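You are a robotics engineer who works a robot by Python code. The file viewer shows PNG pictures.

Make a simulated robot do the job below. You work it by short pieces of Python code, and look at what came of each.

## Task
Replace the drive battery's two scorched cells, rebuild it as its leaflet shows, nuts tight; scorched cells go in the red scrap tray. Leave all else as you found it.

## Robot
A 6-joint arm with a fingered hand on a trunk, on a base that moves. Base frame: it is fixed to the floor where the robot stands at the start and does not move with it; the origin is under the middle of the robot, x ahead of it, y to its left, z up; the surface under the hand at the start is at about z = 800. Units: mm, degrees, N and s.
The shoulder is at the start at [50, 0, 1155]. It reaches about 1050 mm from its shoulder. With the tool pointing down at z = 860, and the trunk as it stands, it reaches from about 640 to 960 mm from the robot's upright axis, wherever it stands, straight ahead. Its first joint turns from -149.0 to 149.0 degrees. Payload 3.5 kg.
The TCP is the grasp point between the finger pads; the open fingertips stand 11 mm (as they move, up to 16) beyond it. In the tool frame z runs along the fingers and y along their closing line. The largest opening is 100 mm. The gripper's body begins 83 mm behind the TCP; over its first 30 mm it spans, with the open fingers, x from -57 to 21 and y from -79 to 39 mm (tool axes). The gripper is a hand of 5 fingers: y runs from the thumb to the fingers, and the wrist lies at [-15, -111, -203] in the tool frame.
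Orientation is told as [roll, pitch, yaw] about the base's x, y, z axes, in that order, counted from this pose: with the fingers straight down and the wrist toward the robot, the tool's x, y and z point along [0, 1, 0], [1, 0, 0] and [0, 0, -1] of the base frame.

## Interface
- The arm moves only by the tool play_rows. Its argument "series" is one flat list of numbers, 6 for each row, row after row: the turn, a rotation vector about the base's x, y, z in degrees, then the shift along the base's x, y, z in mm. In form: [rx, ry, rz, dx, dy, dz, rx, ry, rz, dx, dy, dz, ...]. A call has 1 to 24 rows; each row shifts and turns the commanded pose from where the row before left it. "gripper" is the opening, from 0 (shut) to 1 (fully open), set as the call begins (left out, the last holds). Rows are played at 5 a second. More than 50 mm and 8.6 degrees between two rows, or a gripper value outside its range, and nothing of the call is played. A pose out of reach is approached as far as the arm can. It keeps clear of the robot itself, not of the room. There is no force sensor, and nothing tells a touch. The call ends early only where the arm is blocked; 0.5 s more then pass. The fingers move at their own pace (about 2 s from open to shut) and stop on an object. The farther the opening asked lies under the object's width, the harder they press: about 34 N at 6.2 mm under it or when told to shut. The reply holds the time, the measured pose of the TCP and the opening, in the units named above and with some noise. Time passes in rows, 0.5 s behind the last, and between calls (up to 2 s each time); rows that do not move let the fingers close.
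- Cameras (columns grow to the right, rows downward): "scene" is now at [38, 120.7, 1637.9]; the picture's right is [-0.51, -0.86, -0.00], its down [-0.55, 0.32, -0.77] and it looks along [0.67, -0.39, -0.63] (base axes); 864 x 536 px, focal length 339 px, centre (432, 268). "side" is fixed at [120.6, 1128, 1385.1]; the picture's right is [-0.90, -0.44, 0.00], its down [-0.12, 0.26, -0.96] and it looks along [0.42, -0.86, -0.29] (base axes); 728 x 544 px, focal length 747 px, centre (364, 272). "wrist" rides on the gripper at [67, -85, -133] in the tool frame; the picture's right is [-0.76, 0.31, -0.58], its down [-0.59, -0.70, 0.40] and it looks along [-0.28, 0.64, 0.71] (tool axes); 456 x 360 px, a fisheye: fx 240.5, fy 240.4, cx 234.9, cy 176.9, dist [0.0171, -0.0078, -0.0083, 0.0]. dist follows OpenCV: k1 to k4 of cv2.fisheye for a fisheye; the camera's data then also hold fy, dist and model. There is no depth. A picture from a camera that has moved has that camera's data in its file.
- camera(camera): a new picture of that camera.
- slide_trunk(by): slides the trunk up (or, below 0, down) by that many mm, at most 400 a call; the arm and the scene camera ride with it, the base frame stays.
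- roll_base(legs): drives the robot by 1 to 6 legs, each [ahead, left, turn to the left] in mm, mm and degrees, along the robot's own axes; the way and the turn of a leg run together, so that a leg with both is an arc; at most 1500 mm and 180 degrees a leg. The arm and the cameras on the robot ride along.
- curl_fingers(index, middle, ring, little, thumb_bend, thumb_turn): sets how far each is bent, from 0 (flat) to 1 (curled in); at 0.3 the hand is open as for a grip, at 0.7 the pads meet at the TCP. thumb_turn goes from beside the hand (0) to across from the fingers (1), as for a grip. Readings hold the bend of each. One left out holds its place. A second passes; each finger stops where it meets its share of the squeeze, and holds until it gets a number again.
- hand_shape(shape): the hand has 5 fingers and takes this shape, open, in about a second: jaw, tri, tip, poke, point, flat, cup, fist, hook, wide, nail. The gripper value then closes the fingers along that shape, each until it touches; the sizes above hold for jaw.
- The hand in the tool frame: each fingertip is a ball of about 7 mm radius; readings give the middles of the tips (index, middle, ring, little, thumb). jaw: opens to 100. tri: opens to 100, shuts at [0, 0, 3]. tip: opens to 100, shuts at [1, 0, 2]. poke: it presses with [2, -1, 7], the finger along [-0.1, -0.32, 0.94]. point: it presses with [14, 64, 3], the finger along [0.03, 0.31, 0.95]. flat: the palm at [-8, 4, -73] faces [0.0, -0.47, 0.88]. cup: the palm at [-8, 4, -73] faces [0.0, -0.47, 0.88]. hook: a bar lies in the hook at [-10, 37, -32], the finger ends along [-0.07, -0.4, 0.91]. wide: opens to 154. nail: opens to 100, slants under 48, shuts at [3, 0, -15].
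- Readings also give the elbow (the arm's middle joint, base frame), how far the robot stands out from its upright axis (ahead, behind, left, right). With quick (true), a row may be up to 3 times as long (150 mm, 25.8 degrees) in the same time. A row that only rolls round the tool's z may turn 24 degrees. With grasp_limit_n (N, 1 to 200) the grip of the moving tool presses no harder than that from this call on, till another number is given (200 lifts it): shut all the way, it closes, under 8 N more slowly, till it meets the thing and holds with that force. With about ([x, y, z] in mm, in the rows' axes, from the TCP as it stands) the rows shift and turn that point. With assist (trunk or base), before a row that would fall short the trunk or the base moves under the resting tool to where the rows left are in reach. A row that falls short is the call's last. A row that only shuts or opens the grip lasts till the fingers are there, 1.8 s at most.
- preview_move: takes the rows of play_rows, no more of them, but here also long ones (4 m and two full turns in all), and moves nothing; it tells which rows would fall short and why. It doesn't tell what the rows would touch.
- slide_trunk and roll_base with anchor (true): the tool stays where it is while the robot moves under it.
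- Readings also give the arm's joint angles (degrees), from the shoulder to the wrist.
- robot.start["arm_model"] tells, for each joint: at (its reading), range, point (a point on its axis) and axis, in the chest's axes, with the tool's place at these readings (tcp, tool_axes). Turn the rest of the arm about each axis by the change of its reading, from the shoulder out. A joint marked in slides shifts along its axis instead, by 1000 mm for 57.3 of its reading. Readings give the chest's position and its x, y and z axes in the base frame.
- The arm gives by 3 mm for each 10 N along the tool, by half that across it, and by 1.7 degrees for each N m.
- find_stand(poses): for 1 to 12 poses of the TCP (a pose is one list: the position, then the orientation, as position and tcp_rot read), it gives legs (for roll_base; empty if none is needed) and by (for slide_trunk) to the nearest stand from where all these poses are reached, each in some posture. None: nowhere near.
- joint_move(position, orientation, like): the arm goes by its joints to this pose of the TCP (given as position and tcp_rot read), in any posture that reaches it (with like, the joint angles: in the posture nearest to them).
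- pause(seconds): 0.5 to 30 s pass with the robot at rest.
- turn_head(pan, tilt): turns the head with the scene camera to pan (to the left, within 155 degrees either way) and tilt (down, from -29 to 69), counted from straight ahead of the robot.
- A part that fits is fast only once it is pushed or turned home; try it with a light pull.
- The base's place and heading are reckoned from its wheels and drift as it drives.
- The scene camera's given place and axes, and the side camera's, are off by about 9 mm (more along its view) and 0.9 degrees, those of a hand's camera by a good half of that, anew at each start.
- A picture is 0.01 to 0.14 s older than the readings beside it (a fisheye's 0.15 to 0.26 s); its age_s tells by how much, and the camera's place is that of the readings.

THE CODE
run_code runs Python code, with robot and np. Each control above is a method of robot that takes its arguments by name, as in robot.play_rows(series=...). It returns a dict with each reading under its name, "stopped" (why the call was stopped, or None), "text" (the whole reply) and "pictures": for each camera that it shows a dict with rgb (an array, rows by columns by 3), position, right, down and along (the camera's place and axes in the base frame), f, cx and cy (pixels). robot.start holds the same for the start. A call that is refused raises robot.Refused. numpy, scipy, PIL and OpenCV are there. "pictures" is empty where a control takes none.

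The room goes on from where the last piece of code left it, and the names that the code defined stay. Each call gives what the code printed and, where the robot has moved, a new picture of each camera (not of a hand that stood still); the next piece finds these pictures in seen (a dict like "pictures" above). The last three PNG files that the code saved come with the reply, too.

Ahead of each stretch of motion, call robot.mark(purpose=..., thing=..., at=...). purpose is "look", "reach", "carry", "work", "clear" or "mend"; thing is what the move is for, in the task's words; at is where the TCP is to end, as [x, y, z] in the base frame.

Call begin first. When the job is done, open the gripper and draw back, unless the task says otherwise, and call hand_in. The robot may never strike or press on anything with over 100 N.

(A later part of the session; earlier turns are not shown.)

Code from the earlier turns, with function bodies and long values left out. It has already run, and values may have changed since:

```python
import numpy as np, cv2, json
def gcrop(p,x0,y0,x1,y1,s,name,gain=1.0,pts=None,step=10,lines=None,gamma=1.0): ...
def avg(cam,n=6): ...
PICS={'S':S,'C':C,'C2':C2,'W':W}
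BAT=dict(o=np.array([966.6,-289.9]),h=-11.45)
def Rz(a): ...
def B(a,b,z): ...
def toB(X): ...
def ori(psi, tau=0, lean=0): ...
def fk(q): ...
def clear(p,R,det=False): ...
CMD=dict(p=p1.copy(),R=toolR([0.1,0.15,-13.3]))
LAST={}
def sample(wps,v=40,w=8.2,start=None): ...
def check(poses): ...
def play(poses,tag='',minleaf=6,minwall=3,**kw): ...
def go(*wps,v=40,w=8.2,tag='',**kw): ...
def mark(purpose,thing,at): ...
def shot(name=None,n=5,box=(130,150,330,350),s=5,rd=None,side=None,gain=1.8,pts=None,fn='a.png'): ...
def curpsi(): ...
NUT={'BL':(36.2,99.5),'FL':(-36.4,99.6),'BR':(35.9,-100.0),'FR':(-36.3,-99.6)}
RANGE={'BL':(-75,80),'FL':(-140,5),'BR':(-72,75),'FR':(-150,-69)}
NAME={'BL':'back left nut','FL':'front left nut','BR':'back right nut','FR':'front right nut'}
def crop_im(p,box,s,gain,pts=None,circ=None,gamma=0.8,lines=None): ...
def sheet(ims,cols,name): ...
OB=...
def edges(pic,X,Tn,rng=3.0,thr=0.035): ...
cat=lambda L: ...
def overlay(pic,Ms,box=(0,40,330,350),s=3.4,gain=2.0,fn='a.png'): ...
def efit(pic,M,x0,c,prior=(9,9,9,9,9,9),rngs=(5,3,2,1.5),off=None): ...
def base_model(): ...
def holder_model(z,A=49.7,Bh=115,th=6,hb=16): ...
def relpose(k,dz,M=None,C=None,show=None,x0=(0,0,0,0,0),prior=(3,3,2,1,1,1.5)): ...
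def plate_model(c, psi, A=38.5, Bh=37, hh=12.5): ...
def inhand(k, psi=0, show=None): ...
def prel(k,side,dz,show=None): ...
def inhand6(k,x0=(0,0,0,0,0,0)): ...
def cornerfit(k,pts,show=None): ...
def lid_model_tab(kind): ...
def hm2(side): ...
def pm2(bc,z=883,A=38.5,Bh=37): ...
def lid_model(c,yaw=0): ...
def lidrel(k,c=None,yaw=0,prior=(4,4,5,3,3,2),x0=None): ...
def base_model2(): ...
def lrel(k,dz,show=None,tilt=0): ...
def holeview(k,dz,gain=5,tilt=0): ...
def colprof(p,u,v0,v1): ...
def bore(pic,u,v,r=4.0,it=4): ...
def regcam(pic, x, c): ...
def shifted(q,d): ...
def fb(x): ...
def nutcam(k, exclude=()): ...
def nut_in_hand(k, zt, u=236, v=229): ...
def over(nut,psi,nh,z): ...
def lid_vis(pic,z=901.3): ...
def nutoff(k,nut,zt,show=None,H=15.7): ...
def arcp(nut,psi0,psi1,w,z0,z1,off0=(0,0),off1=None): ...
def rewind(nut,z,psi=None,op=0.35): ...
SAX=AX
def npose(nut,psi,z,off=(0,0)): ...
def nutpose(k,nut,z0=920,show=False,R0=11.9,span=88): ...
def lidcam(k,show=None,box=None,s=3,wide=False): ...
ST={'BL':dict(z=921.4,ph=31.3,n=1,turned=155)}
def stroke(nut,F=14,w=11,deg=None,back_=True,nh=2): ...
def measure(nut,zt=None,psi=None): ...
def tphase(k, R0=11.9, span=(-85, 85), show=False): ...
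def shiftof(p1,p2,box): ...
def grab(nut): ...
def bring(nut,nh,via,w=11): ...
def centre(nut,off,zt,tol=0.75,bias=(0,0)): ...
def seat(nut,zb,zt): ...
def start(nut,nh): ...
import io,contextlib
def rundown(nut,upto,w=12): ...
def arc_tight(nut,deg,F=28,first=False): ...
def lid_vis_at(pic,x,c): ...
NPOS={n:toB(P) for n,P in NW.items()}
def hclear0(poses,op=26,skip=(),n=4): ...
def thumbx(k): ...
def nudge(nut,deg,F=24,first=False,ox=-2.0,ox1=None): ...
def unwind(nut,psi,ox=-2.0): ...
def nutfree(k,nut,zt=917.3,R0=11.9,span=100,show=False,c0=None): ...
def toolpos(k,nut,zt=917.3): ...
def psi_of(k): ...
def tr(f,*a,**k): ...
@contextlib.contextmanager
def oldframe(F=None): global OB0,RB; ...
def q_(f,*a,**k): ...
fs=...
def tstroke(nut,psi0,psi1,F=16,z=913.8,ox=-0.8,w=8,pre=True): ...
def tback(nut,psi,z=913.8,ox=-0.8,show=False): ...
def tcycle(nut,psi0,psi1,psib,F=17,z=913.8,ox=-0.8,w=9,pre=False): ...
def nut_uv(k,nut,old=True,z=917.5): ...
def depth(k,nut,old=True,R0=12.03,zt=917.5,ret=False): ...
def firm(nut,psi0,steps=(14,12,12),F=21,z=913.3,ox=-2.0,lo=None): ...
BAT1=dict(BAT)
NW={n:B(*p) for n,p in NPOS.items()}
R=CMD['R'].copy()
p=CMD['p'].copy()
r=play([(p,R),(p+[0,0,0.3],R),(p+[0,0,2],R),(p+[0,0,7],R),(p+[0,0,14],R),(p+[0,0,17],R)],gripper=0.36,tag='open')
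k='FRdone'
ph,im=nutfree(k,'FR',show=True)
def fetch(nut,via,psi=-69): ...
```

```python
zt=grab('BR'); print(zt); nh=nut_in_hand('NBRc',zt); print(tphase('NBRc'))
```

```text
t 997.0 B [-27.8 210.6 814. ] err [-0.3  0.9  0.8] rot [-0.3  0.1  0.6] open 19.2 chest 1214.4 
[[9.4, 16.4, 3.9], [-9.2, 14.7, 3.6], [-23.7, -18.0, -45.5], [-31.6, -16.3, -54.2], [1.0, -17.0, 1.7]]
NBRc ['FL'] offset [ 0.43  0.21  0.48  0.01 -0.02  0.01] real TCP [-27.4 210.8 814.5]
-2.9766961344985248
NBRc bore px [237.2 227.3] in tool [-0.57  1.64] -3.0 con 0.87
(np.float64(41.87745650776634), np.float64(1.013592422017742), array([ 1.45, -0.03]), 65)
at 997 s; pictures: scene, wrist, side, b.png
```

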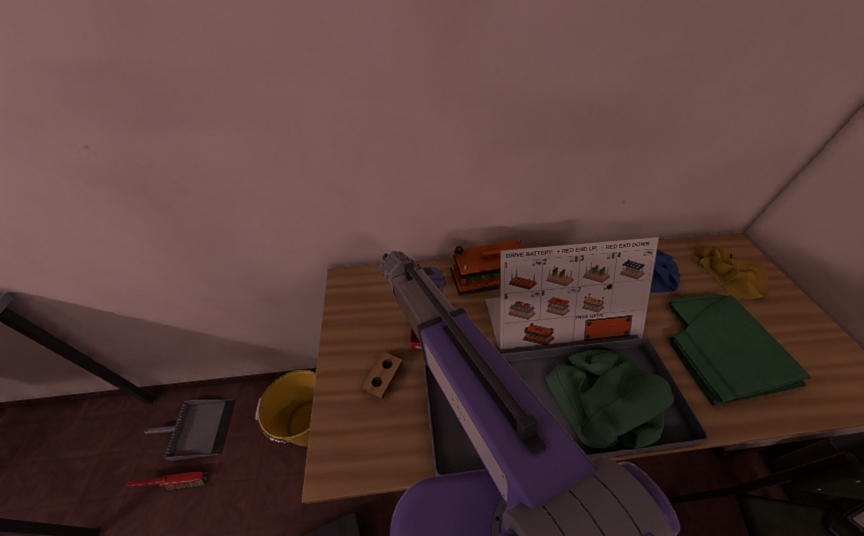

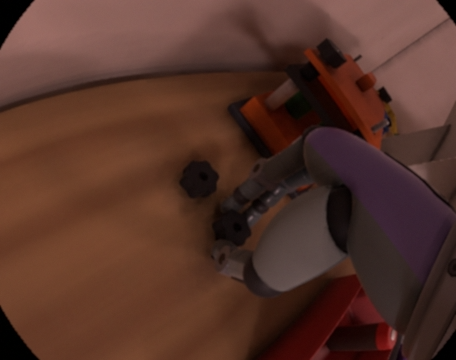

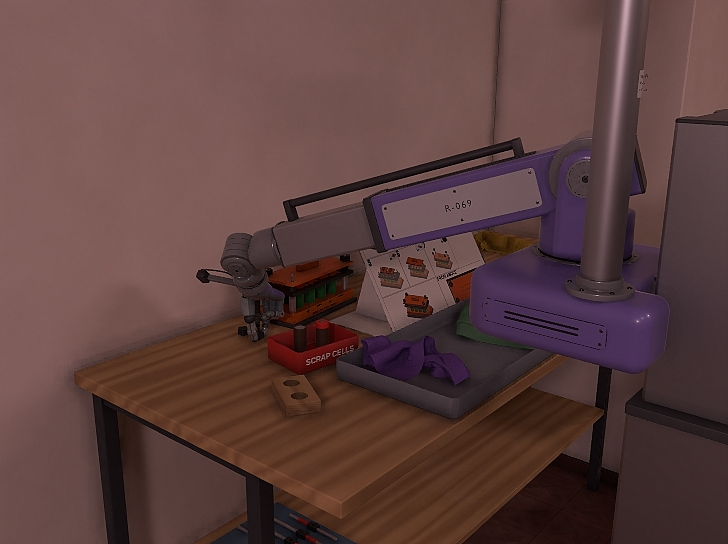

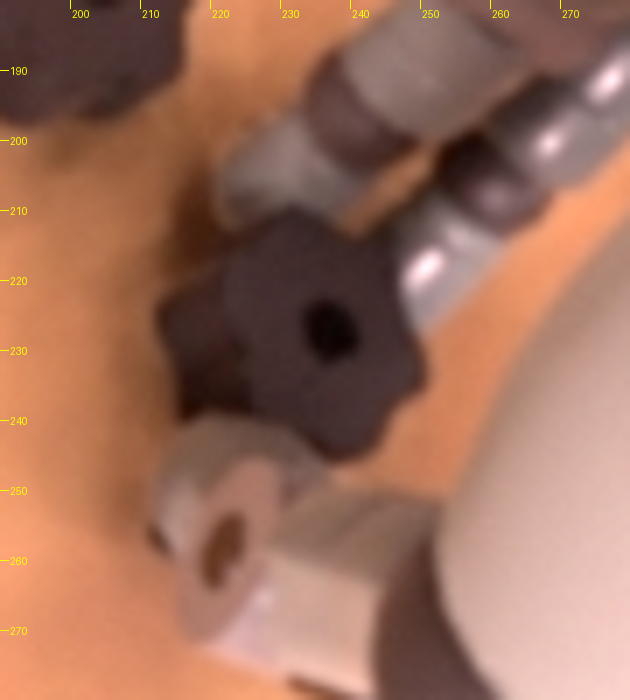

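```python
def bring(nut,nh,via,w=11,dry=False):
    lo,hi=RANGE[nut]
    p=CMD['p'].copy(); R=CMD['R'].copy(); zh=917.5+15.7+nh[2]+2.5
    ps=[(p+[0,0,dz],R) for dz in (0.8,2,5)]
    wp=[(p+[0,0,25],R,14)]+via+[(npose(nut,hi,zh+9,nh[:2])[0],ori(hi),14),(npose(nut,hi,zh,nh[:2])[0],ori(hi),5)]
    ps+=sample(wp,w=w,start=ps[-1]); c=check(ps); h=hclear0(ps[5:],20); print(c,h)
    if dry: return
    mark('carry',NAME[nut],B(*NUT[nut],917.5))
    r=play(ps+[ps[-1]],quick=True); print(r['fingertips'])
    shot('N'+nut+'d',box=None); return nutoff('N'+nut+'d',nut,nh[2],'a.png')
a,b,_=NPOS['BR']
via=[(B(a+1,b-4,905),ori(-68),28),(B(-22,168,950),ori(-60),32),(B(8,20,955),ori(-28)),(B(32,-88,952),ori(4),30)]
bring('BR',nh,via,dry=True)
off,zb,nh=bring('BR',nh,via)
```

```text
{'n': 21, 'leaf': 37, 'wall': 12, 'table': 36, 'ext': (6.5, 12.2), 'q4': 39, 'q5': (-75, -48), 'q6': 94} [(6.8, 'studBR', 21), (29.1, 'studFL', 21), (37.3, 'nuts', 0), (39.9, 'studBL', 0)]
{'n': 21, 'leaf': 37, 'wall': 12, 'table': 36, 'ext': (6.5, 12.2), 'q4': 39, 'q5': (-75, -48), 'q6': 94} [(6.8, 'studBR', 21), (29.1, 'studFL', 21), (37.3, 'nuts', 0), (39.9, 'studBL', 0)]
 t 1001.6 B [ 35.  -99.7 931.8] err [ 0.9  0.  -0.9] rot [-0.2 -0.1  0.5] open 18.2 chest 1213.5 
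[[9.4, 16.4, 3.9], [-9.2, 14.7, 3.6], [-23.1, -20.1, -54.6], [-31.3, -16.3, -62.2], [-1.0, -16.1, 2.7]]
NBRd bore px [236.7 227.4] in tool [-0.2   1.29] -3.0 con 0.84
   lid fit [ 0.63  0.09 -1.37 -0.36  0.15 -0.37] 0.13 nut bottom off [-0.39  0.12] z 920.4 TCP z 933.2
at 1002 s; pictures: scene, wrist, side, a.png
```

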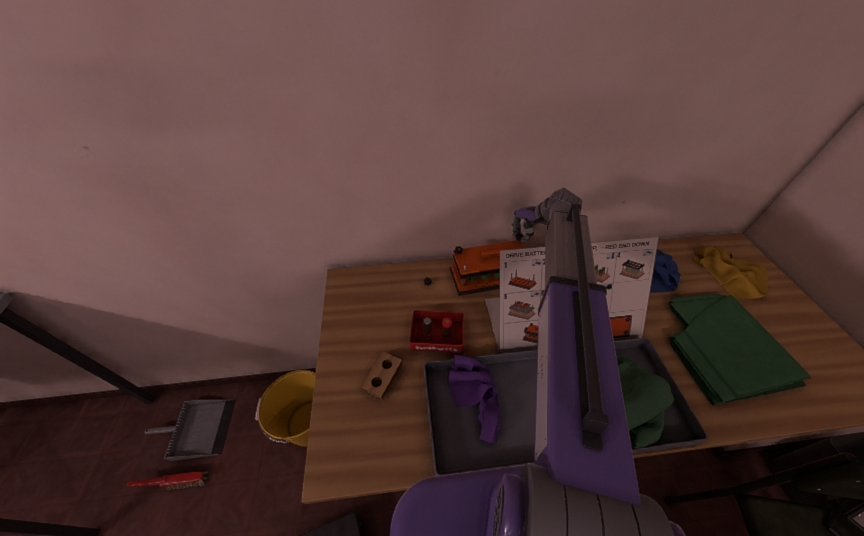

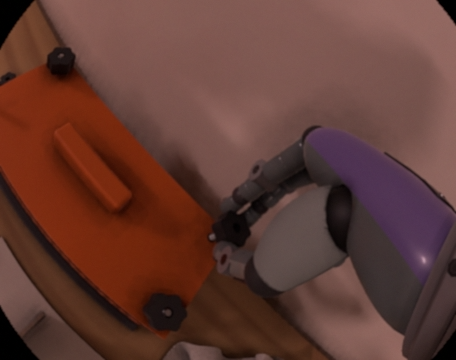

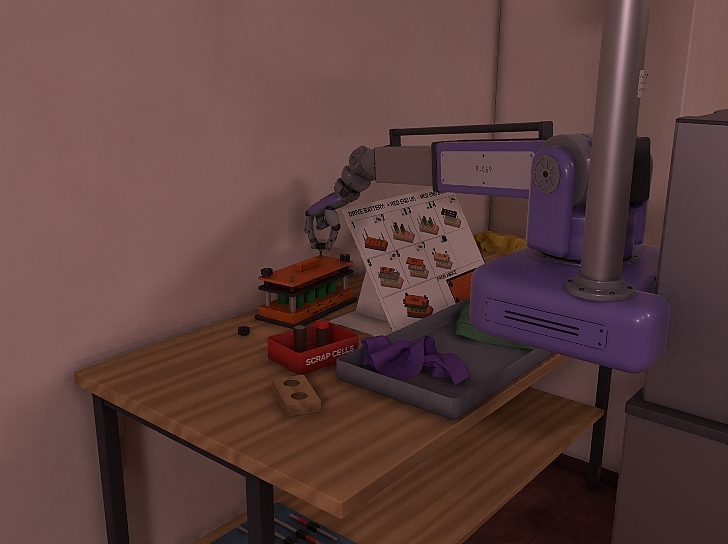

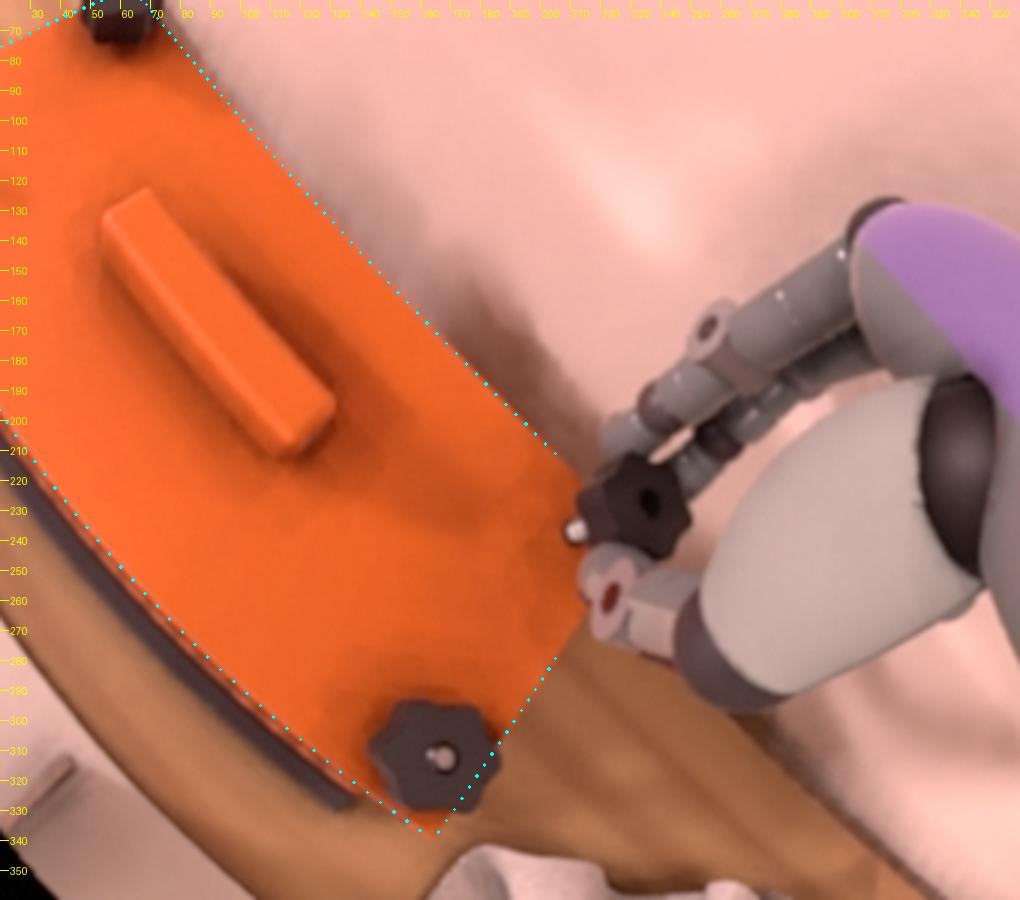

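```python
def seat(nut,zb,zt,corr=(0,0)):
    p=toB(CMD['p']); R=CMD['R'].copy(); p[:2]+=corr
    r=go((B(p[0],p[1],p[2]-1.5),R,2),(B(p[0],p[1],p[2]-6.3),R,2)); shot('N'+nut+'f',box=None); off,z1,nh=nutoff('N'+nut+'f',nut,zt)
    if z1>zb-4.0: print('not entering'); return False,nh
    p=toB(CMD['p']); r=go((B(p[0],p[1],p[2]-(z1-904.0)),R,2.6)); shot('N'+nut+'g',box=None); off,z2,nh=nutoff('N'+nut+'g',nut,zt); return z2<908,nh
ok,nh=seat('BR',zb,zt,(0.6,-0.2)); print(ok,LAST['fingertips'])
sheet([crop_im(PICS[x],(190,190,280,275),6,2.5) for x in ['NBRd','NBRf']+(['NBRg'] if 'NBRg' in PICS else [])],3,'a.png')
```

```text
t 1002.7 B [  35.4 -100.   927.1] err [ 0.7 -0.1  0.7] rot [-0.2 -0.   0.4] open 18.2 chest 1213.5 
NBRf bore px [236.7 227.8] in tool [-0.34  1.09] -3.0 con 0.85
   lid fit [-2.54 -2.93  1.33 -0.49 -0.05 -0.49] 0.14 nut bottom off [3.07 2.66] z 913.1 TCP z 925.8
 t 1004.2 B [  35.  -100.7  918.5] err [ 0.3 -0.8  1.1] rot [-0.2 -0.2  0.4] open 17.7 chest 1213.6 
NBRg bore px [237.9 227.1] in tool [-0.99  2.11] -3.0 con 0.85
   lid fit [-0.36 -0.8   0.23 -0.2  -0.11 -0.27] 0.09 nut bottom off [ 1.66 -0.5 ] z 905.6 TCP z 918.3
True [[9.4, 16.4, 3.9], [-8.7, 16.6, 3.6], [-23.1, -20.1, -54.6], [-31.3, -16.3, -62.2], [-1.1, -15.9, 2.5]]
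at 1004 s; pictures: scene, wrist, side, a.png
```

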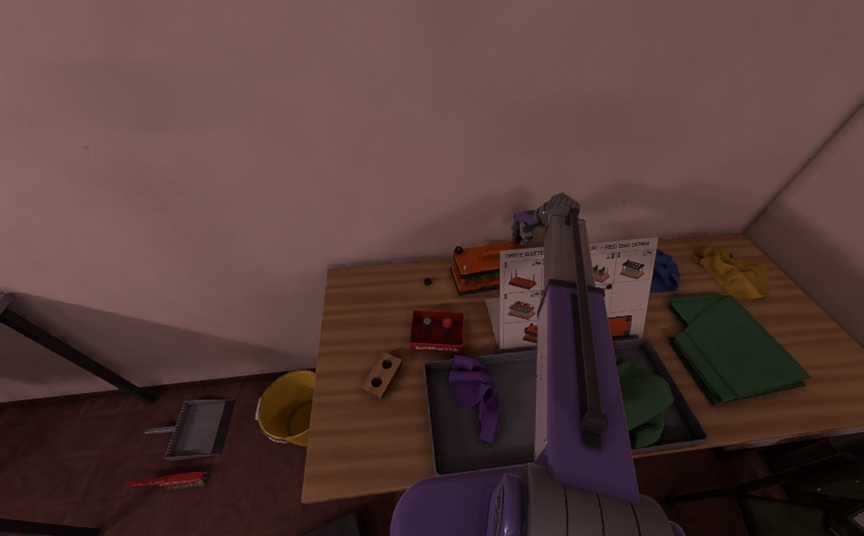

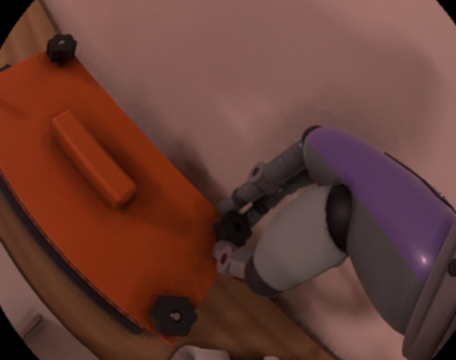

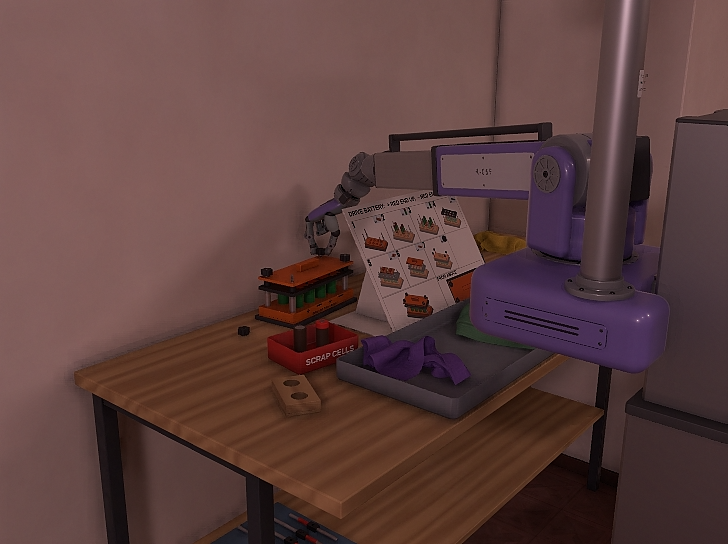

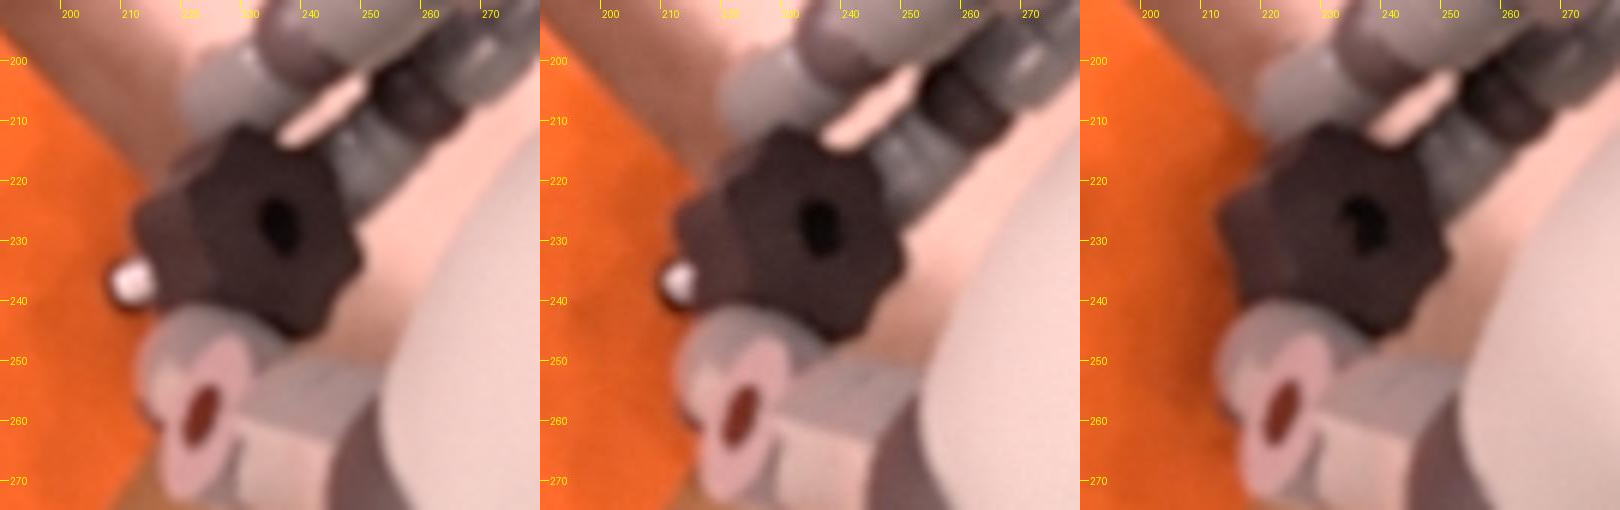

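```python
SAX['BR']=(36.0,-100.4)
print(start('BR',nh))
tr(depth,'BRo1','BR',False)
sheet([crop_im(PICS[x],(190,190,280,275),6,2.5) for x in ['BRt1','BRo1']],2,'a.png')
```

```text
start phase 54.60409077285416 0.9892839715768069
turn t 1006.5 B [ 37.2 -98.4 917.5] err [1.  0.9 0.3] rot [-0.5  0.2  0.6] open 19.2 chest 1213.5 
[[9.3, 15.8, 2.9], [-8.8, 14.7, 4.6], [-23.1, -20.1, -54.6], [-31.3, -16.3, -62.2], [-1.5, -17.2, 1.3]]
  back t 1009.6 B [  37.6 -100.1  917.7] err [ 1.6  0.3 -0.1] rot [-0.1 -0.2  0.6] open 36.9 chest 1213.5 
BRo1 lid [-0.7  0.5  2.  -0.3 -0.6  1. ] c [1.  0.2] top z 920.89 phase 29.7 amp 1.01 n 72 res 0.11 TCP [  2.3  -0.6 915.7]
   == BR stroke 1 turned 85 slip 1.1 top 920.9
(np.float64(1.077005062312253),)
BRo1 BR dz 2.23 side 1.67 phase 29.8 r 1.01 n 100 stud off [ 1.2 -1.8]
at 1010 s; pictures: scene, wrist, side, a.png
```

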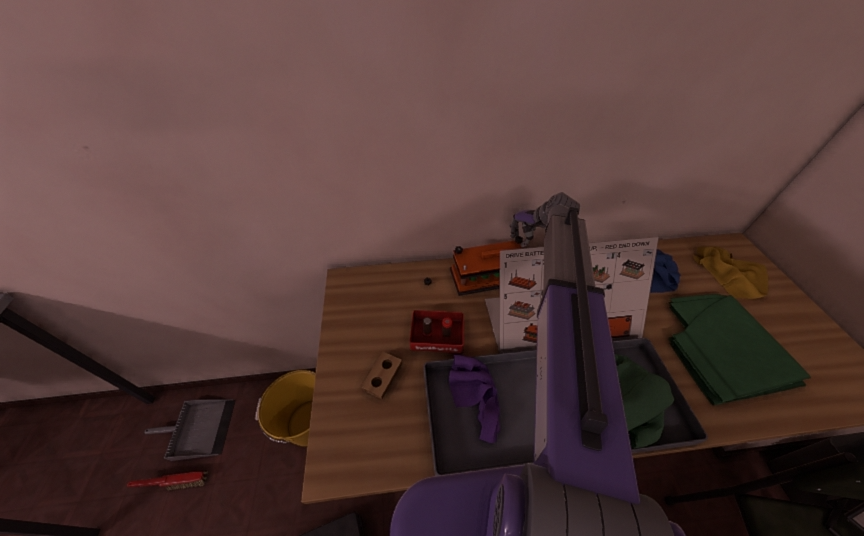

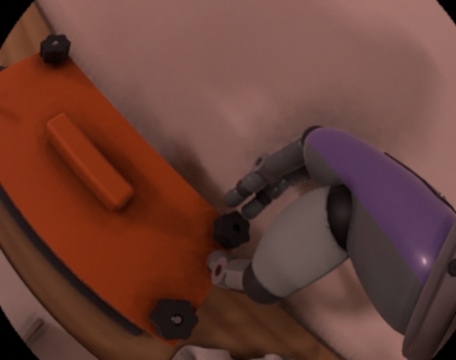

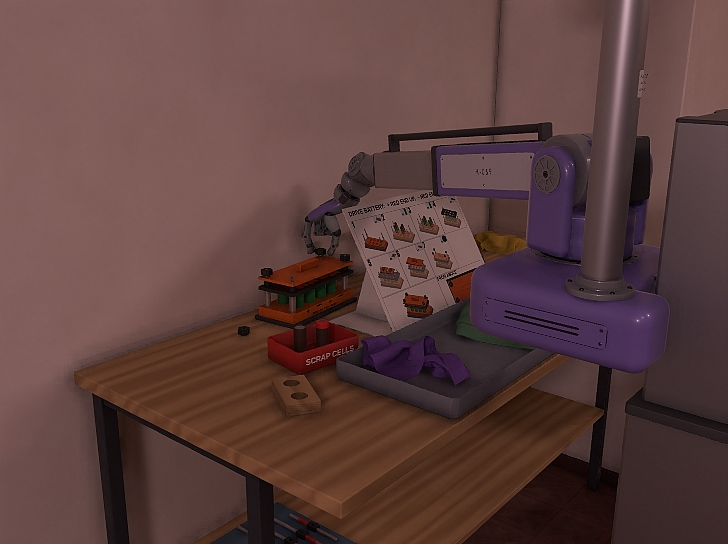

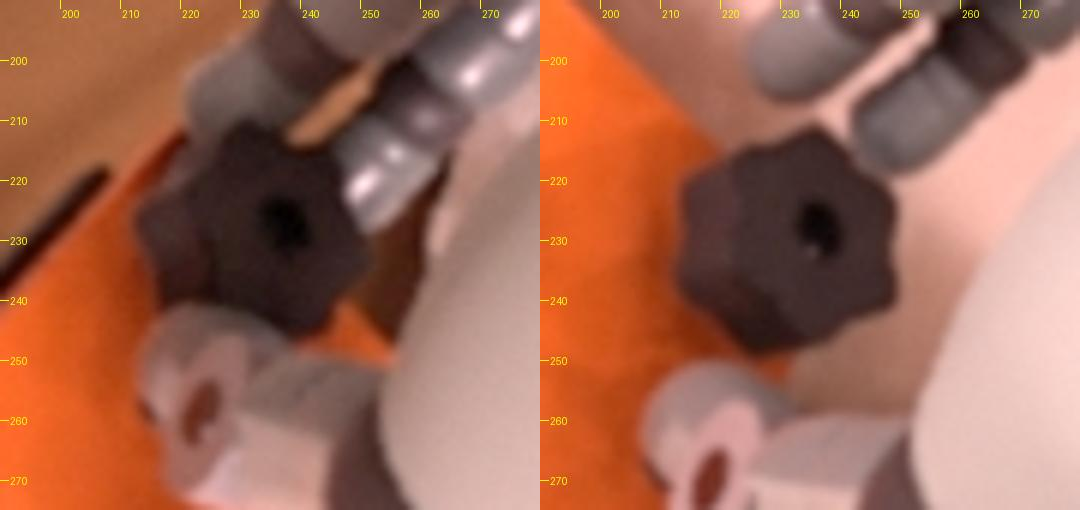

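```python
def rundown(nut,upto,w=12,F=14,maxslip=12):
    lo,hi=RANGE[nut]; s=ST[nut]
    while s['turned']+(hi-lo)<upto:
        buf=io.StringIO()
        with contextlib.redirect_stdout(buf): slip,op=stroke(nut,F=F,w=w)
        L=buf.getvalue().splitlines(); k='%so%d'%(nut,s['n']); d,_=q_(depth,k,nut,False); tx,gap=thumbx('%st%d'%(nut,s['n']))
        print(L[-1],'phase',round(s['ph'],1),'dz',np.round(d,2),'open',op,'shear,gap',round(tx,1),round(gap,1),L[-2][L[-2].find('lid'):L[-2].find('top')],L[-2][L[-2].find('TCP'):])
        if abs(slip)>maxslip or op<10 or gap<25: print(buf.getvalue()); return False
    return True
rundown('BR',800)
n=ST['BR']['n']; sheet([crop_im(PICS['BRo%d'%i],(205,200,270,260),5,2.5) for i in range(max(1,n-7),n+1)],4,'a.png')
```

```text
== BR stroke 2 turned 172 slip -1.4 top 921.7 phase 2.3 dz 2.74 open 19.7 shear,gap 0.6 32.4 lid [-0.6  0.4  0.5 -0.3 -0.   0.2] c [ 0. -0.]  TCP [ -0.4  -0.6 917.5]
   == BR stroke 3 turned 260 slip -1.3 top 920.9 phase 35.0 dz 2.59 open 20.3 shear,gap -0.5 32.2 lid [-1.7  0.5  2.7 -0.5 -0.9  1. ] c [0.8 0.6]  TCP [  2.1  -1.  914.5]
   == BR stroke 4 turned 348 slip -2.1 top 919.9 phase 6.9 dz 2.67 open 18.1 shear,gap -0.0 33.3 lid [-1.7  0.2  2.9 -0.8 -1.1  1.1] c [1.2 0.4]  TCP [  2.3  -0.6 914.1]
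   == BR stroke 5 turned 432 slip 1.5 top 919.6 phase 42.3 dz 2.52 open 19.8 shear,gap -0.5 33.8 lid [-1.3  0.   2.2 -0.5 -0.8  2.5] c [1.2 0.4]  TCP [  0.6  -0.5 914.8]
   == BR stroke 6 turned 516 slip 2.3 top 919.5 phase 18.7 dz 1.43 open 17.5 shear,gap -0.7 32.6 lid [-1.5  0.5  2.9 -0.6 -1.   0.9] c [1.3 0.2]  TCP [  2.4  -0.7 913.3]
   == BR stroke 7 turned 597 slip 4.4 top 920.0 phase 57.1 dz 1.03 open 16.2 shear,gap -0.8 32.7 lid [-1.3 -2.2  3.4 -0.1  0.2  1. ] c [0.2 4.5]  TCP [  1.3   2.3 912.4]
   == BR stroke 8 turned 682 slip 1.2 top 920.1 phase 32.3 dz 1.24 open 18.1 shear,gap 0.7 31.9 lid [-0.8  2.   1.  -0.2 -0.5  4.3] c [0.4 0.5]  TCP [  0.3  -1.7 915. ]
   == BR stroke 9 turned 769 slip -0.3 top 920.1 phase 6.0 dz 0.96 open 16.3 shear,gap -2.0 33.5 lid [ 0.1 -0.7 -0.4  0.3 -0.1  1. ] c [0. 0.]  TCP [ -0.3  -1.2 915.5]
at 1062 s; pictures: scene, wrist, side, a.png
```

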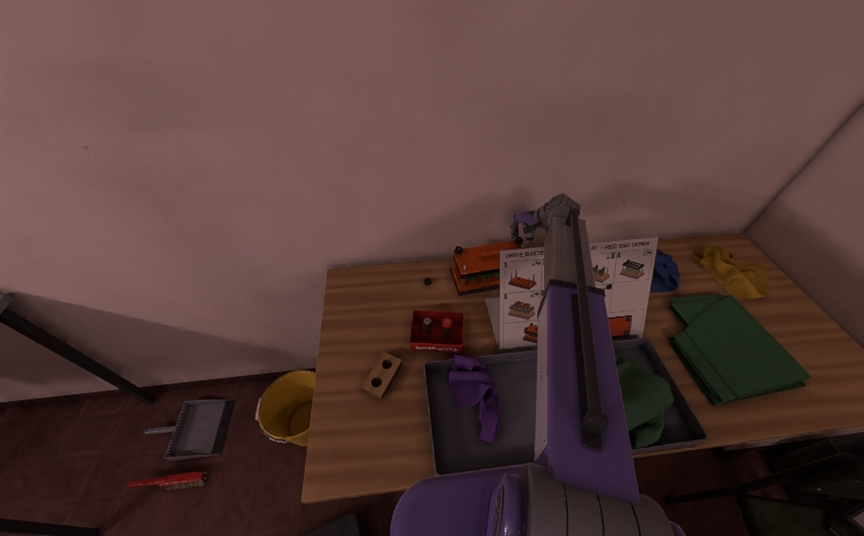

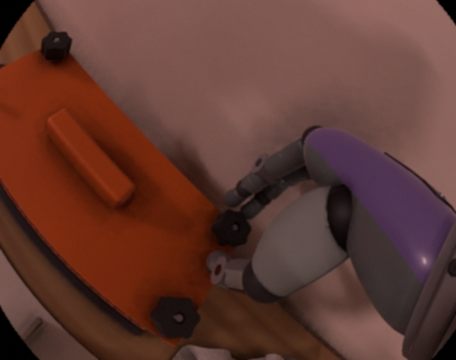

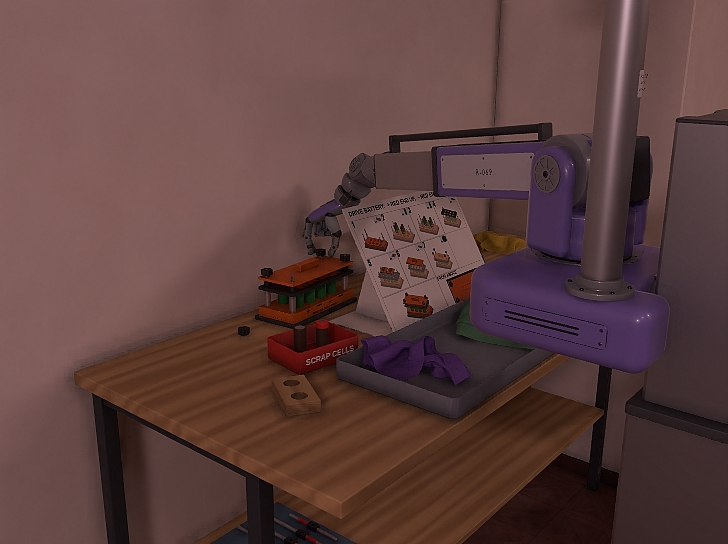

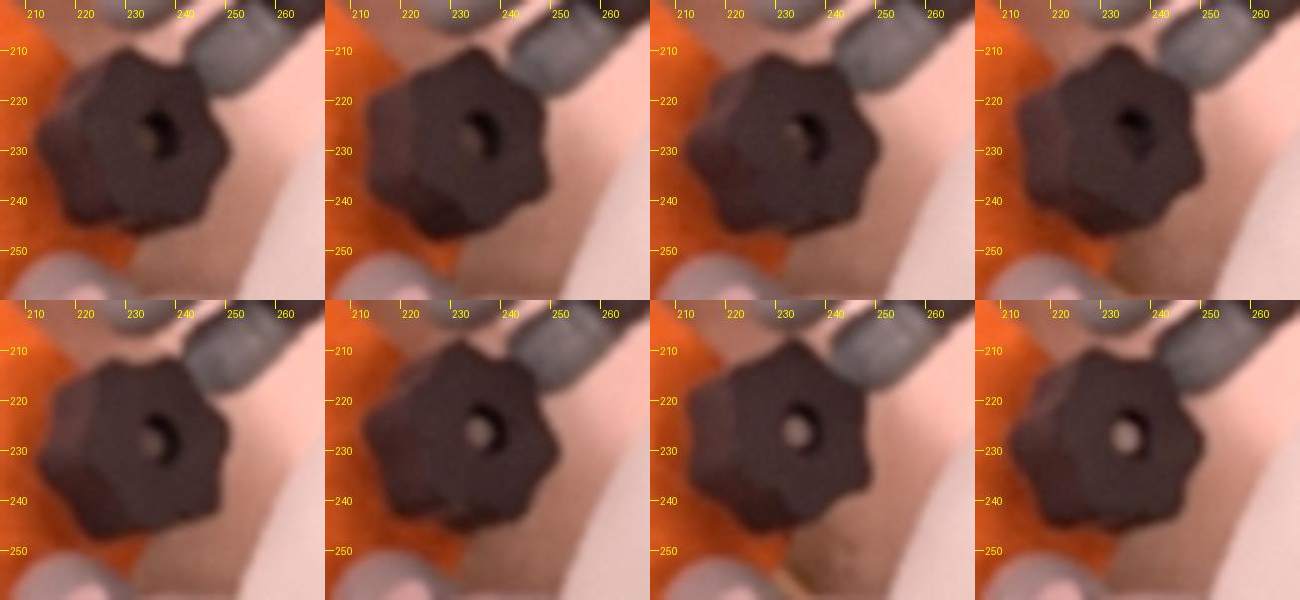

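```python
rundown('BR',1400)
n=ST['BR']['n']; sheet([crop_im(PICS['BRo%d'%i],(205,200,270,260),5,2.5) for i in range(max(1,n-7),n+1)],4,'a.png')
```

```text
== BR stroke 10 turned 855 slip -0.6 top 918.9 phase 39.5 dz 0.5 open 17.0 shear,gap -0.3 32.2 lid [-1.9  0.8  1.9 -0.5 -0.9  1.9] c [0.9 0.4]  TCP [  1.7  -0.6 914.9]
   == BR stroke 11 turned 939 slip 1.8 top 918.5 phase 15.3 dz 0.4 open 18.7 shear,gap -0.1 32.5 lid [-0.4 -0.8  2.8 -0.3 -0.3  0.9] c [0.6 3.1]  TCP [  1.4   2.1 913.3]
   == BR stroke 12 turned 1014 slip 11.1 top 918.8 phase 0.4 dz 0.18 open 18.2 shear,gap -1.2 32.3 lid [-2.4  0.2  2.2 -0.6 -1.1  0.9] c [0.6 0.8]  TCP [  2.   -1.5 912.2]
   == BR stroke 13 turned 1100 slip 0.7 top 917.5 phase 35.1 dz -0.19 open 19.8 shear,gap -0.8 32.6 lid [-2.4  0.1  2.7 -0.4 -0.9  1.9] c [1.5 0.2]  TCP [  2.2  -1.4 913.5]
   == BR stroke 14 turned 1178 slip 8.0 top 919.1 phase 17.1 dz 0.1 open 11.4 shear,gap -1.4 25.5 lid [ 0.   0.6  1.1  0.1 -0.2  1.2] c [0.1 0.2]  TCP [  0.   -0.6 914.2]
   == BR stroke 15 turned 1250 slip 13.4 top 919.0 phase 4.5 dz -0.24 open 11.3 shear,gap -0.6 26.8 lid [-0.2  0.3  0.3 -0.2 -0.2 -0.2] c [0. 0.]  TCP [ -0.4  -0.5 913.9]
turn t 1096.1 B [ 35.6 -99.8 913.8] err [-0.4  0.6  0. ] rot [-0.3  0.1  0.3] open 11.3 chest 1214.8 
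  back t 1099.4 B [  35.4 -100.2  914.2] err [-0.6  0.2  0.4] rot [-0.1 -0.2  0.4] open 35.0 chest 1213.7 
BRo15 lid [-0.2  0.3  0.3 -0.2 -0.2 -0.2] c [0. 0.] top z 919.05 phase 4.5 amp 1.08 n 70 res 0.11 TCP [ -0.4  -0.5 913.9]
   == BR stroke 15 turned 1250 slip 13.4 top 919.0
at 1100 s; pictures: scene, wrist, side, a.png
```

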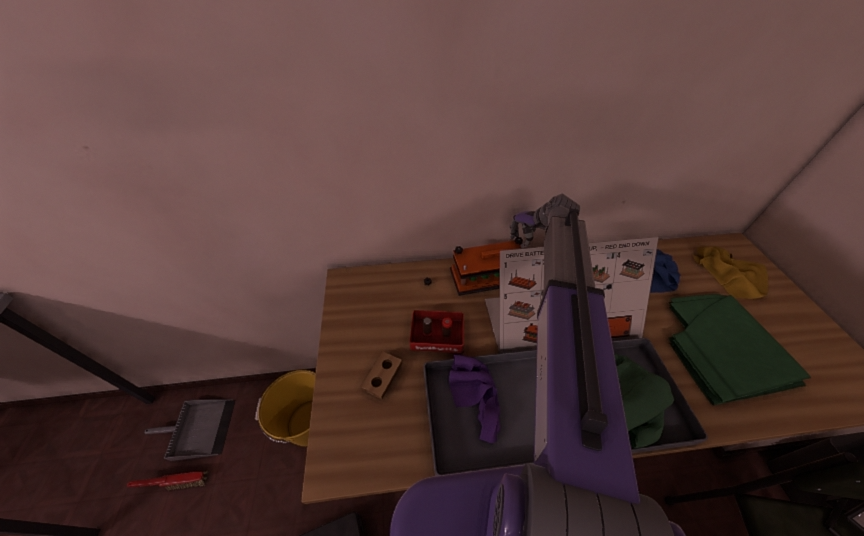

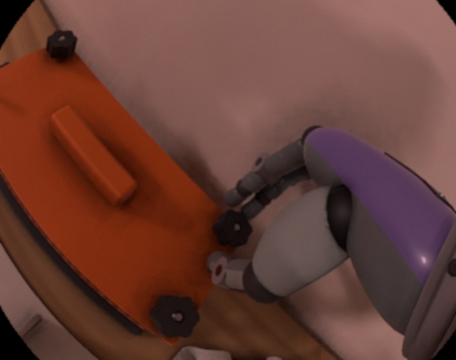

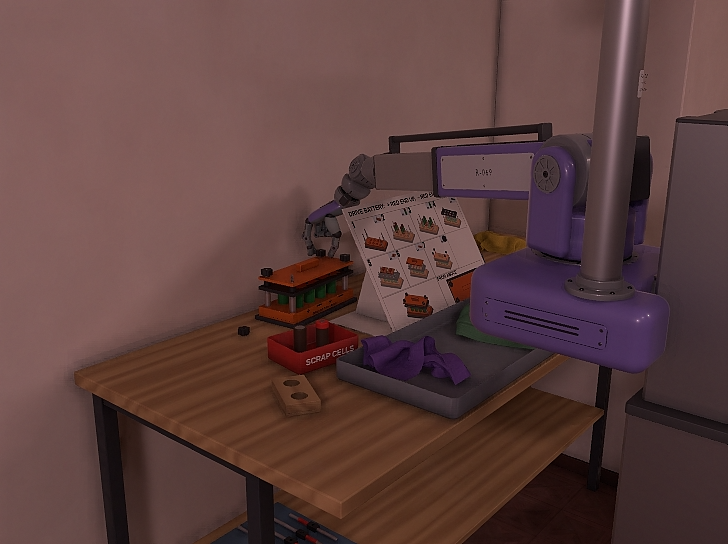

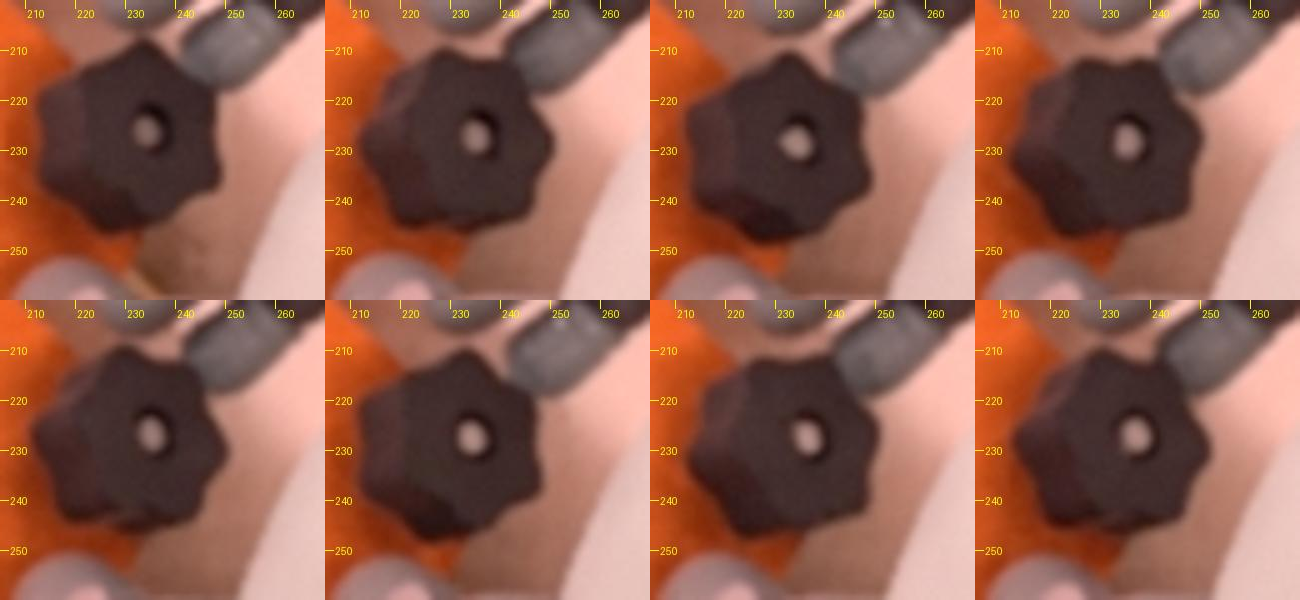

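```python
ks=['BRt11','BRt12','BRt13','BRt14','BRt15','FRt12','FRt13','FRt14','FRt15','FRt16']
for k in ks:
    rd=PICS[k]['rd']; print(k,rd['position'][2],rd['opening'],rd['bend'],rd['fingertips'][0],rd['fingertips'][1],rd['fingertips'][4])
sheet([crop_im(PICS[x],(200,190,280,275),4.4,2.8) for x in ks],5,'a.png')
s_=avg('side',10); PICS['SDz4']=s_; gcrop(s_,250,235,360,300,12,'c.png',2.2,step=10,gamma=0.8)
```

```text
BRt11 915.8 18.7 [0.64, 0.65, 1.0, 1.0, 0.64, 1.0] [9.2, 16.6, 2.3] [-10.6, 13.2, 2.9] [-0.8, -17.6, 2.8]
BRt12 915.4 18.2 [0.64, 0.65, 1.0, 1.0, 0.64, 1.0] [8.9, 15.2, 3.9] [-8.8, 14.4, 2.5] [-1.2, -17.5, 3.6]
BRt13 915.6 19.8 [0.64, 0.64, 1.0, 1.0, 0.62, 1.0] [8.7, 15.8, 3.4] [-9.4, 15.0, 2.5] [-1.2, -17.2, 1.5]
BRt14 915.2 11.4 [0.65, 0.68, 1.0, 1.0, 0.65, 1.0] [9.1, 13.2, 4.4] [-8.1, 10.4, 3.1] [-0.9, -13.7, 3.0]
BRt15 913.8 11.3 [0.66, 0.68, 1.0, 1.0, 0.65, 1.0] [9.0, 12.1, 2.9] [-8.8, 11.2, 3.0] [-0.5, -15.1, 1.8]
FRt12 914.0 16.2 [0.63, 0.63, 1.0, 1.0, 0.62, 1.0] [9.9, 14.1, 4.0] [-8.1, 15.3, 3.8] [-0.8, -18.1, 3.2]
FRt13 913.3 17.7 [0.64, 0.65, 1.0, 1.0, 0.61, 1.0] [8.6, 15.3, 4.3] [-9.8, 12.7, 3.3] [-1.6, -15.7, 2.3]
FRt14 913.8 16.1 [0.63, 0.66, 1.0, 1.0, 0.64, 1.0] [9.3, 15.1, 4.3] [-8.8, 13.2, 1.6] [0.1, -12.6, 2.4]
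FRt15 914.4 16.9 [0.64, 0.64, 1.0, 1.0, 0.61, 1.0] [9.3, 14.1, 3.7] [-9.2, 15.1, 2.8] [-2.6, -18.9, 2.9]
FRt16 914.4 14.8 [0.67, 0.68, 1.0, 1.0, 0.65, 1.0] [8.2, 12.1, 3.1] [-9.5, 10.5, 1.9] [-1.8, -14.1, 2.2]
at 1100 s; pictures: a.png, c.png
```

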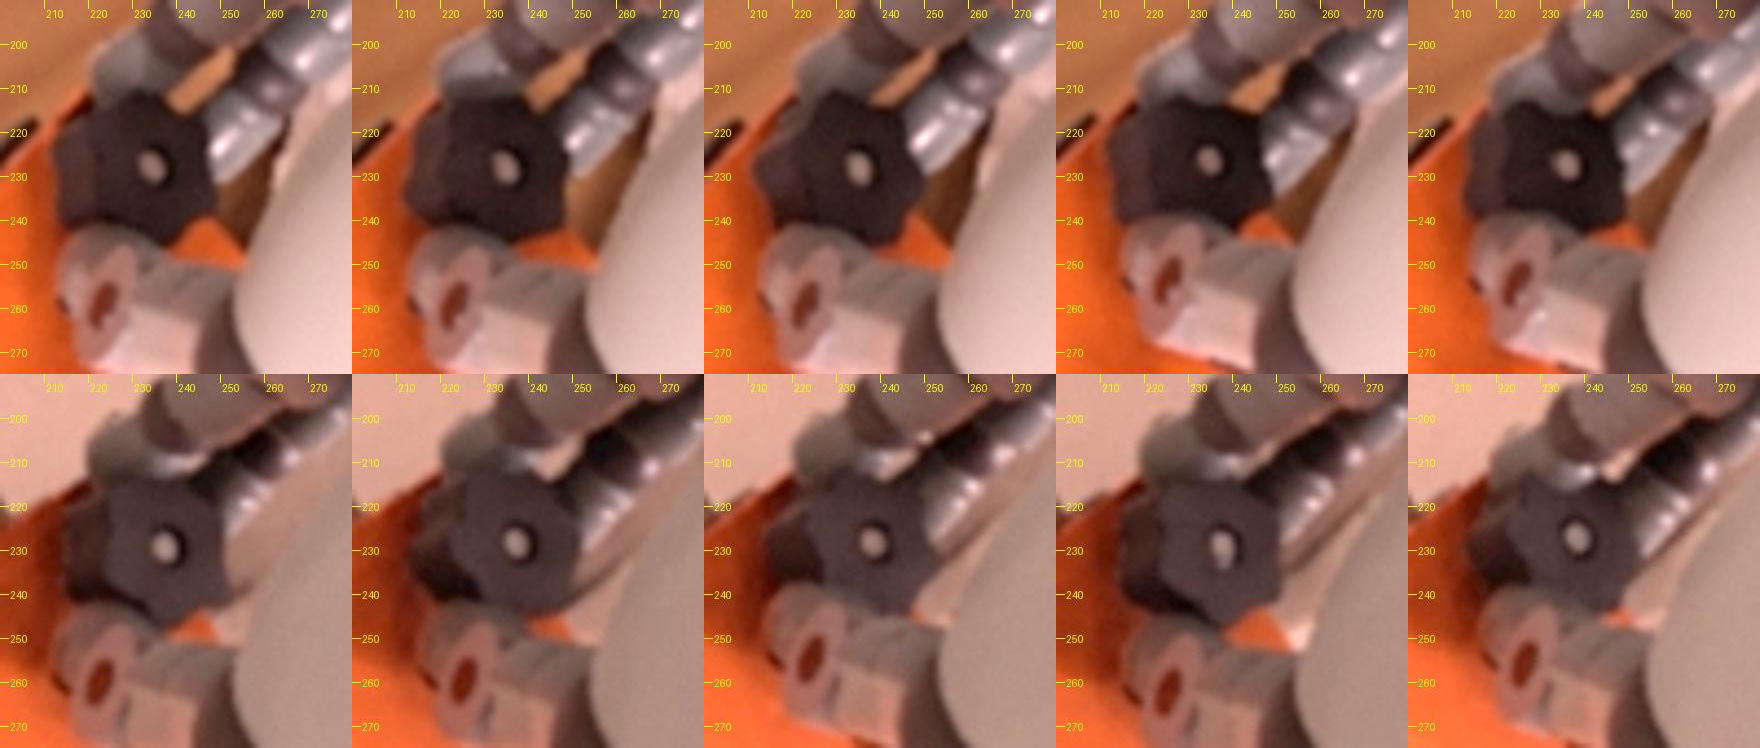

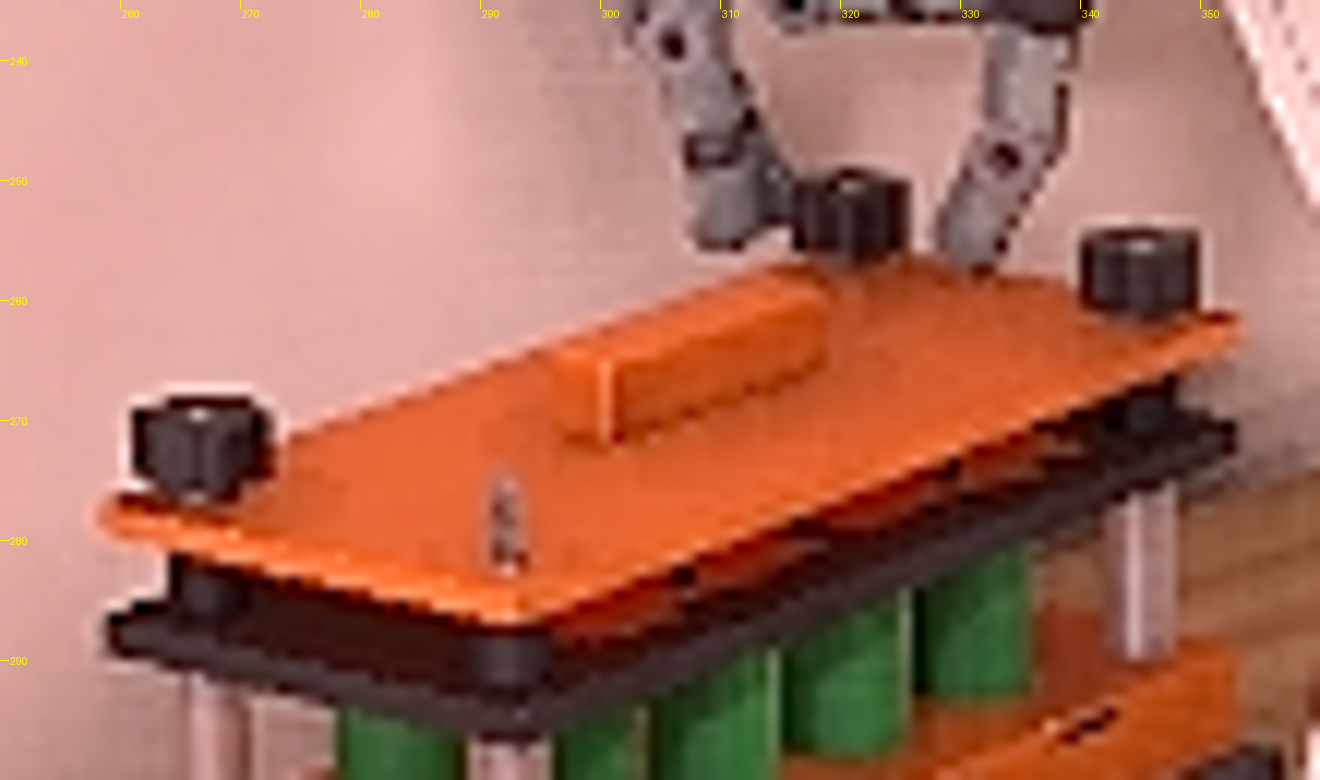

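```python
ZRUN=914.8
def stroke(nut,F=14,w=11,deg=None,back_=True,nh=2):
    s=ST[nut]; lo,hi=RANGE[nut]; psi0=curpsi(); psi1=lo if deg is None else psi0-deg; d=psi0-psi1
    z=max(ZRUN,s['z']-3.6); zt=max(ZRUN,z-d/360)
    r=play([npose(nut,psi0,z)]*nh+arcp(nut,psi0,psi1,w,z,zt),gripper=0.05,grasp_limit_n=F,quick=w>8.5,tag='turn'); s['n']+=1
    shot('%st%d'%(nut,s['n']),box=None,n=3); op=r['opening']; s['tips']=r['fingertips']; s['pend']=s.get('pend',0)+d
    if not back_: return op
    return measure(nut,zt)+(op,)
rundown('BR',1440,w=11,maxslip=16)
n=ST['BR']['n']; sheet([crop_im(PICS['BR%s%d'%(c,i)],(200,195,275,270),5,2.5) for i in range(n-1,n+1) for c in 'to'],4,'a.png')
```

```text
== BR stroke 16 turned 1339 slip -2.5 top 918.6 phase 36.0 dz -0.5 open 17.9 shear,gap 0.3 32.3 lid [-0.9  0.9  1.9 -0.3 -0.4  3. ] c [0.2 0.5]  TCP [  1.2  -1.3 913. ]
   == BR stroke 17 turned 1423 slip 2.0 top 917.2 phase 12.1 dz -0.73 open 19.5 shear,gap 0.3 32.0 lid [-2.   0.4  2.4 -0.4 -1.   1.1] c [1.2 0.2]  TCP [  2.1  -1.8 911.7]
at 1113 s; pictures: scene, wrist, side, a.png
```

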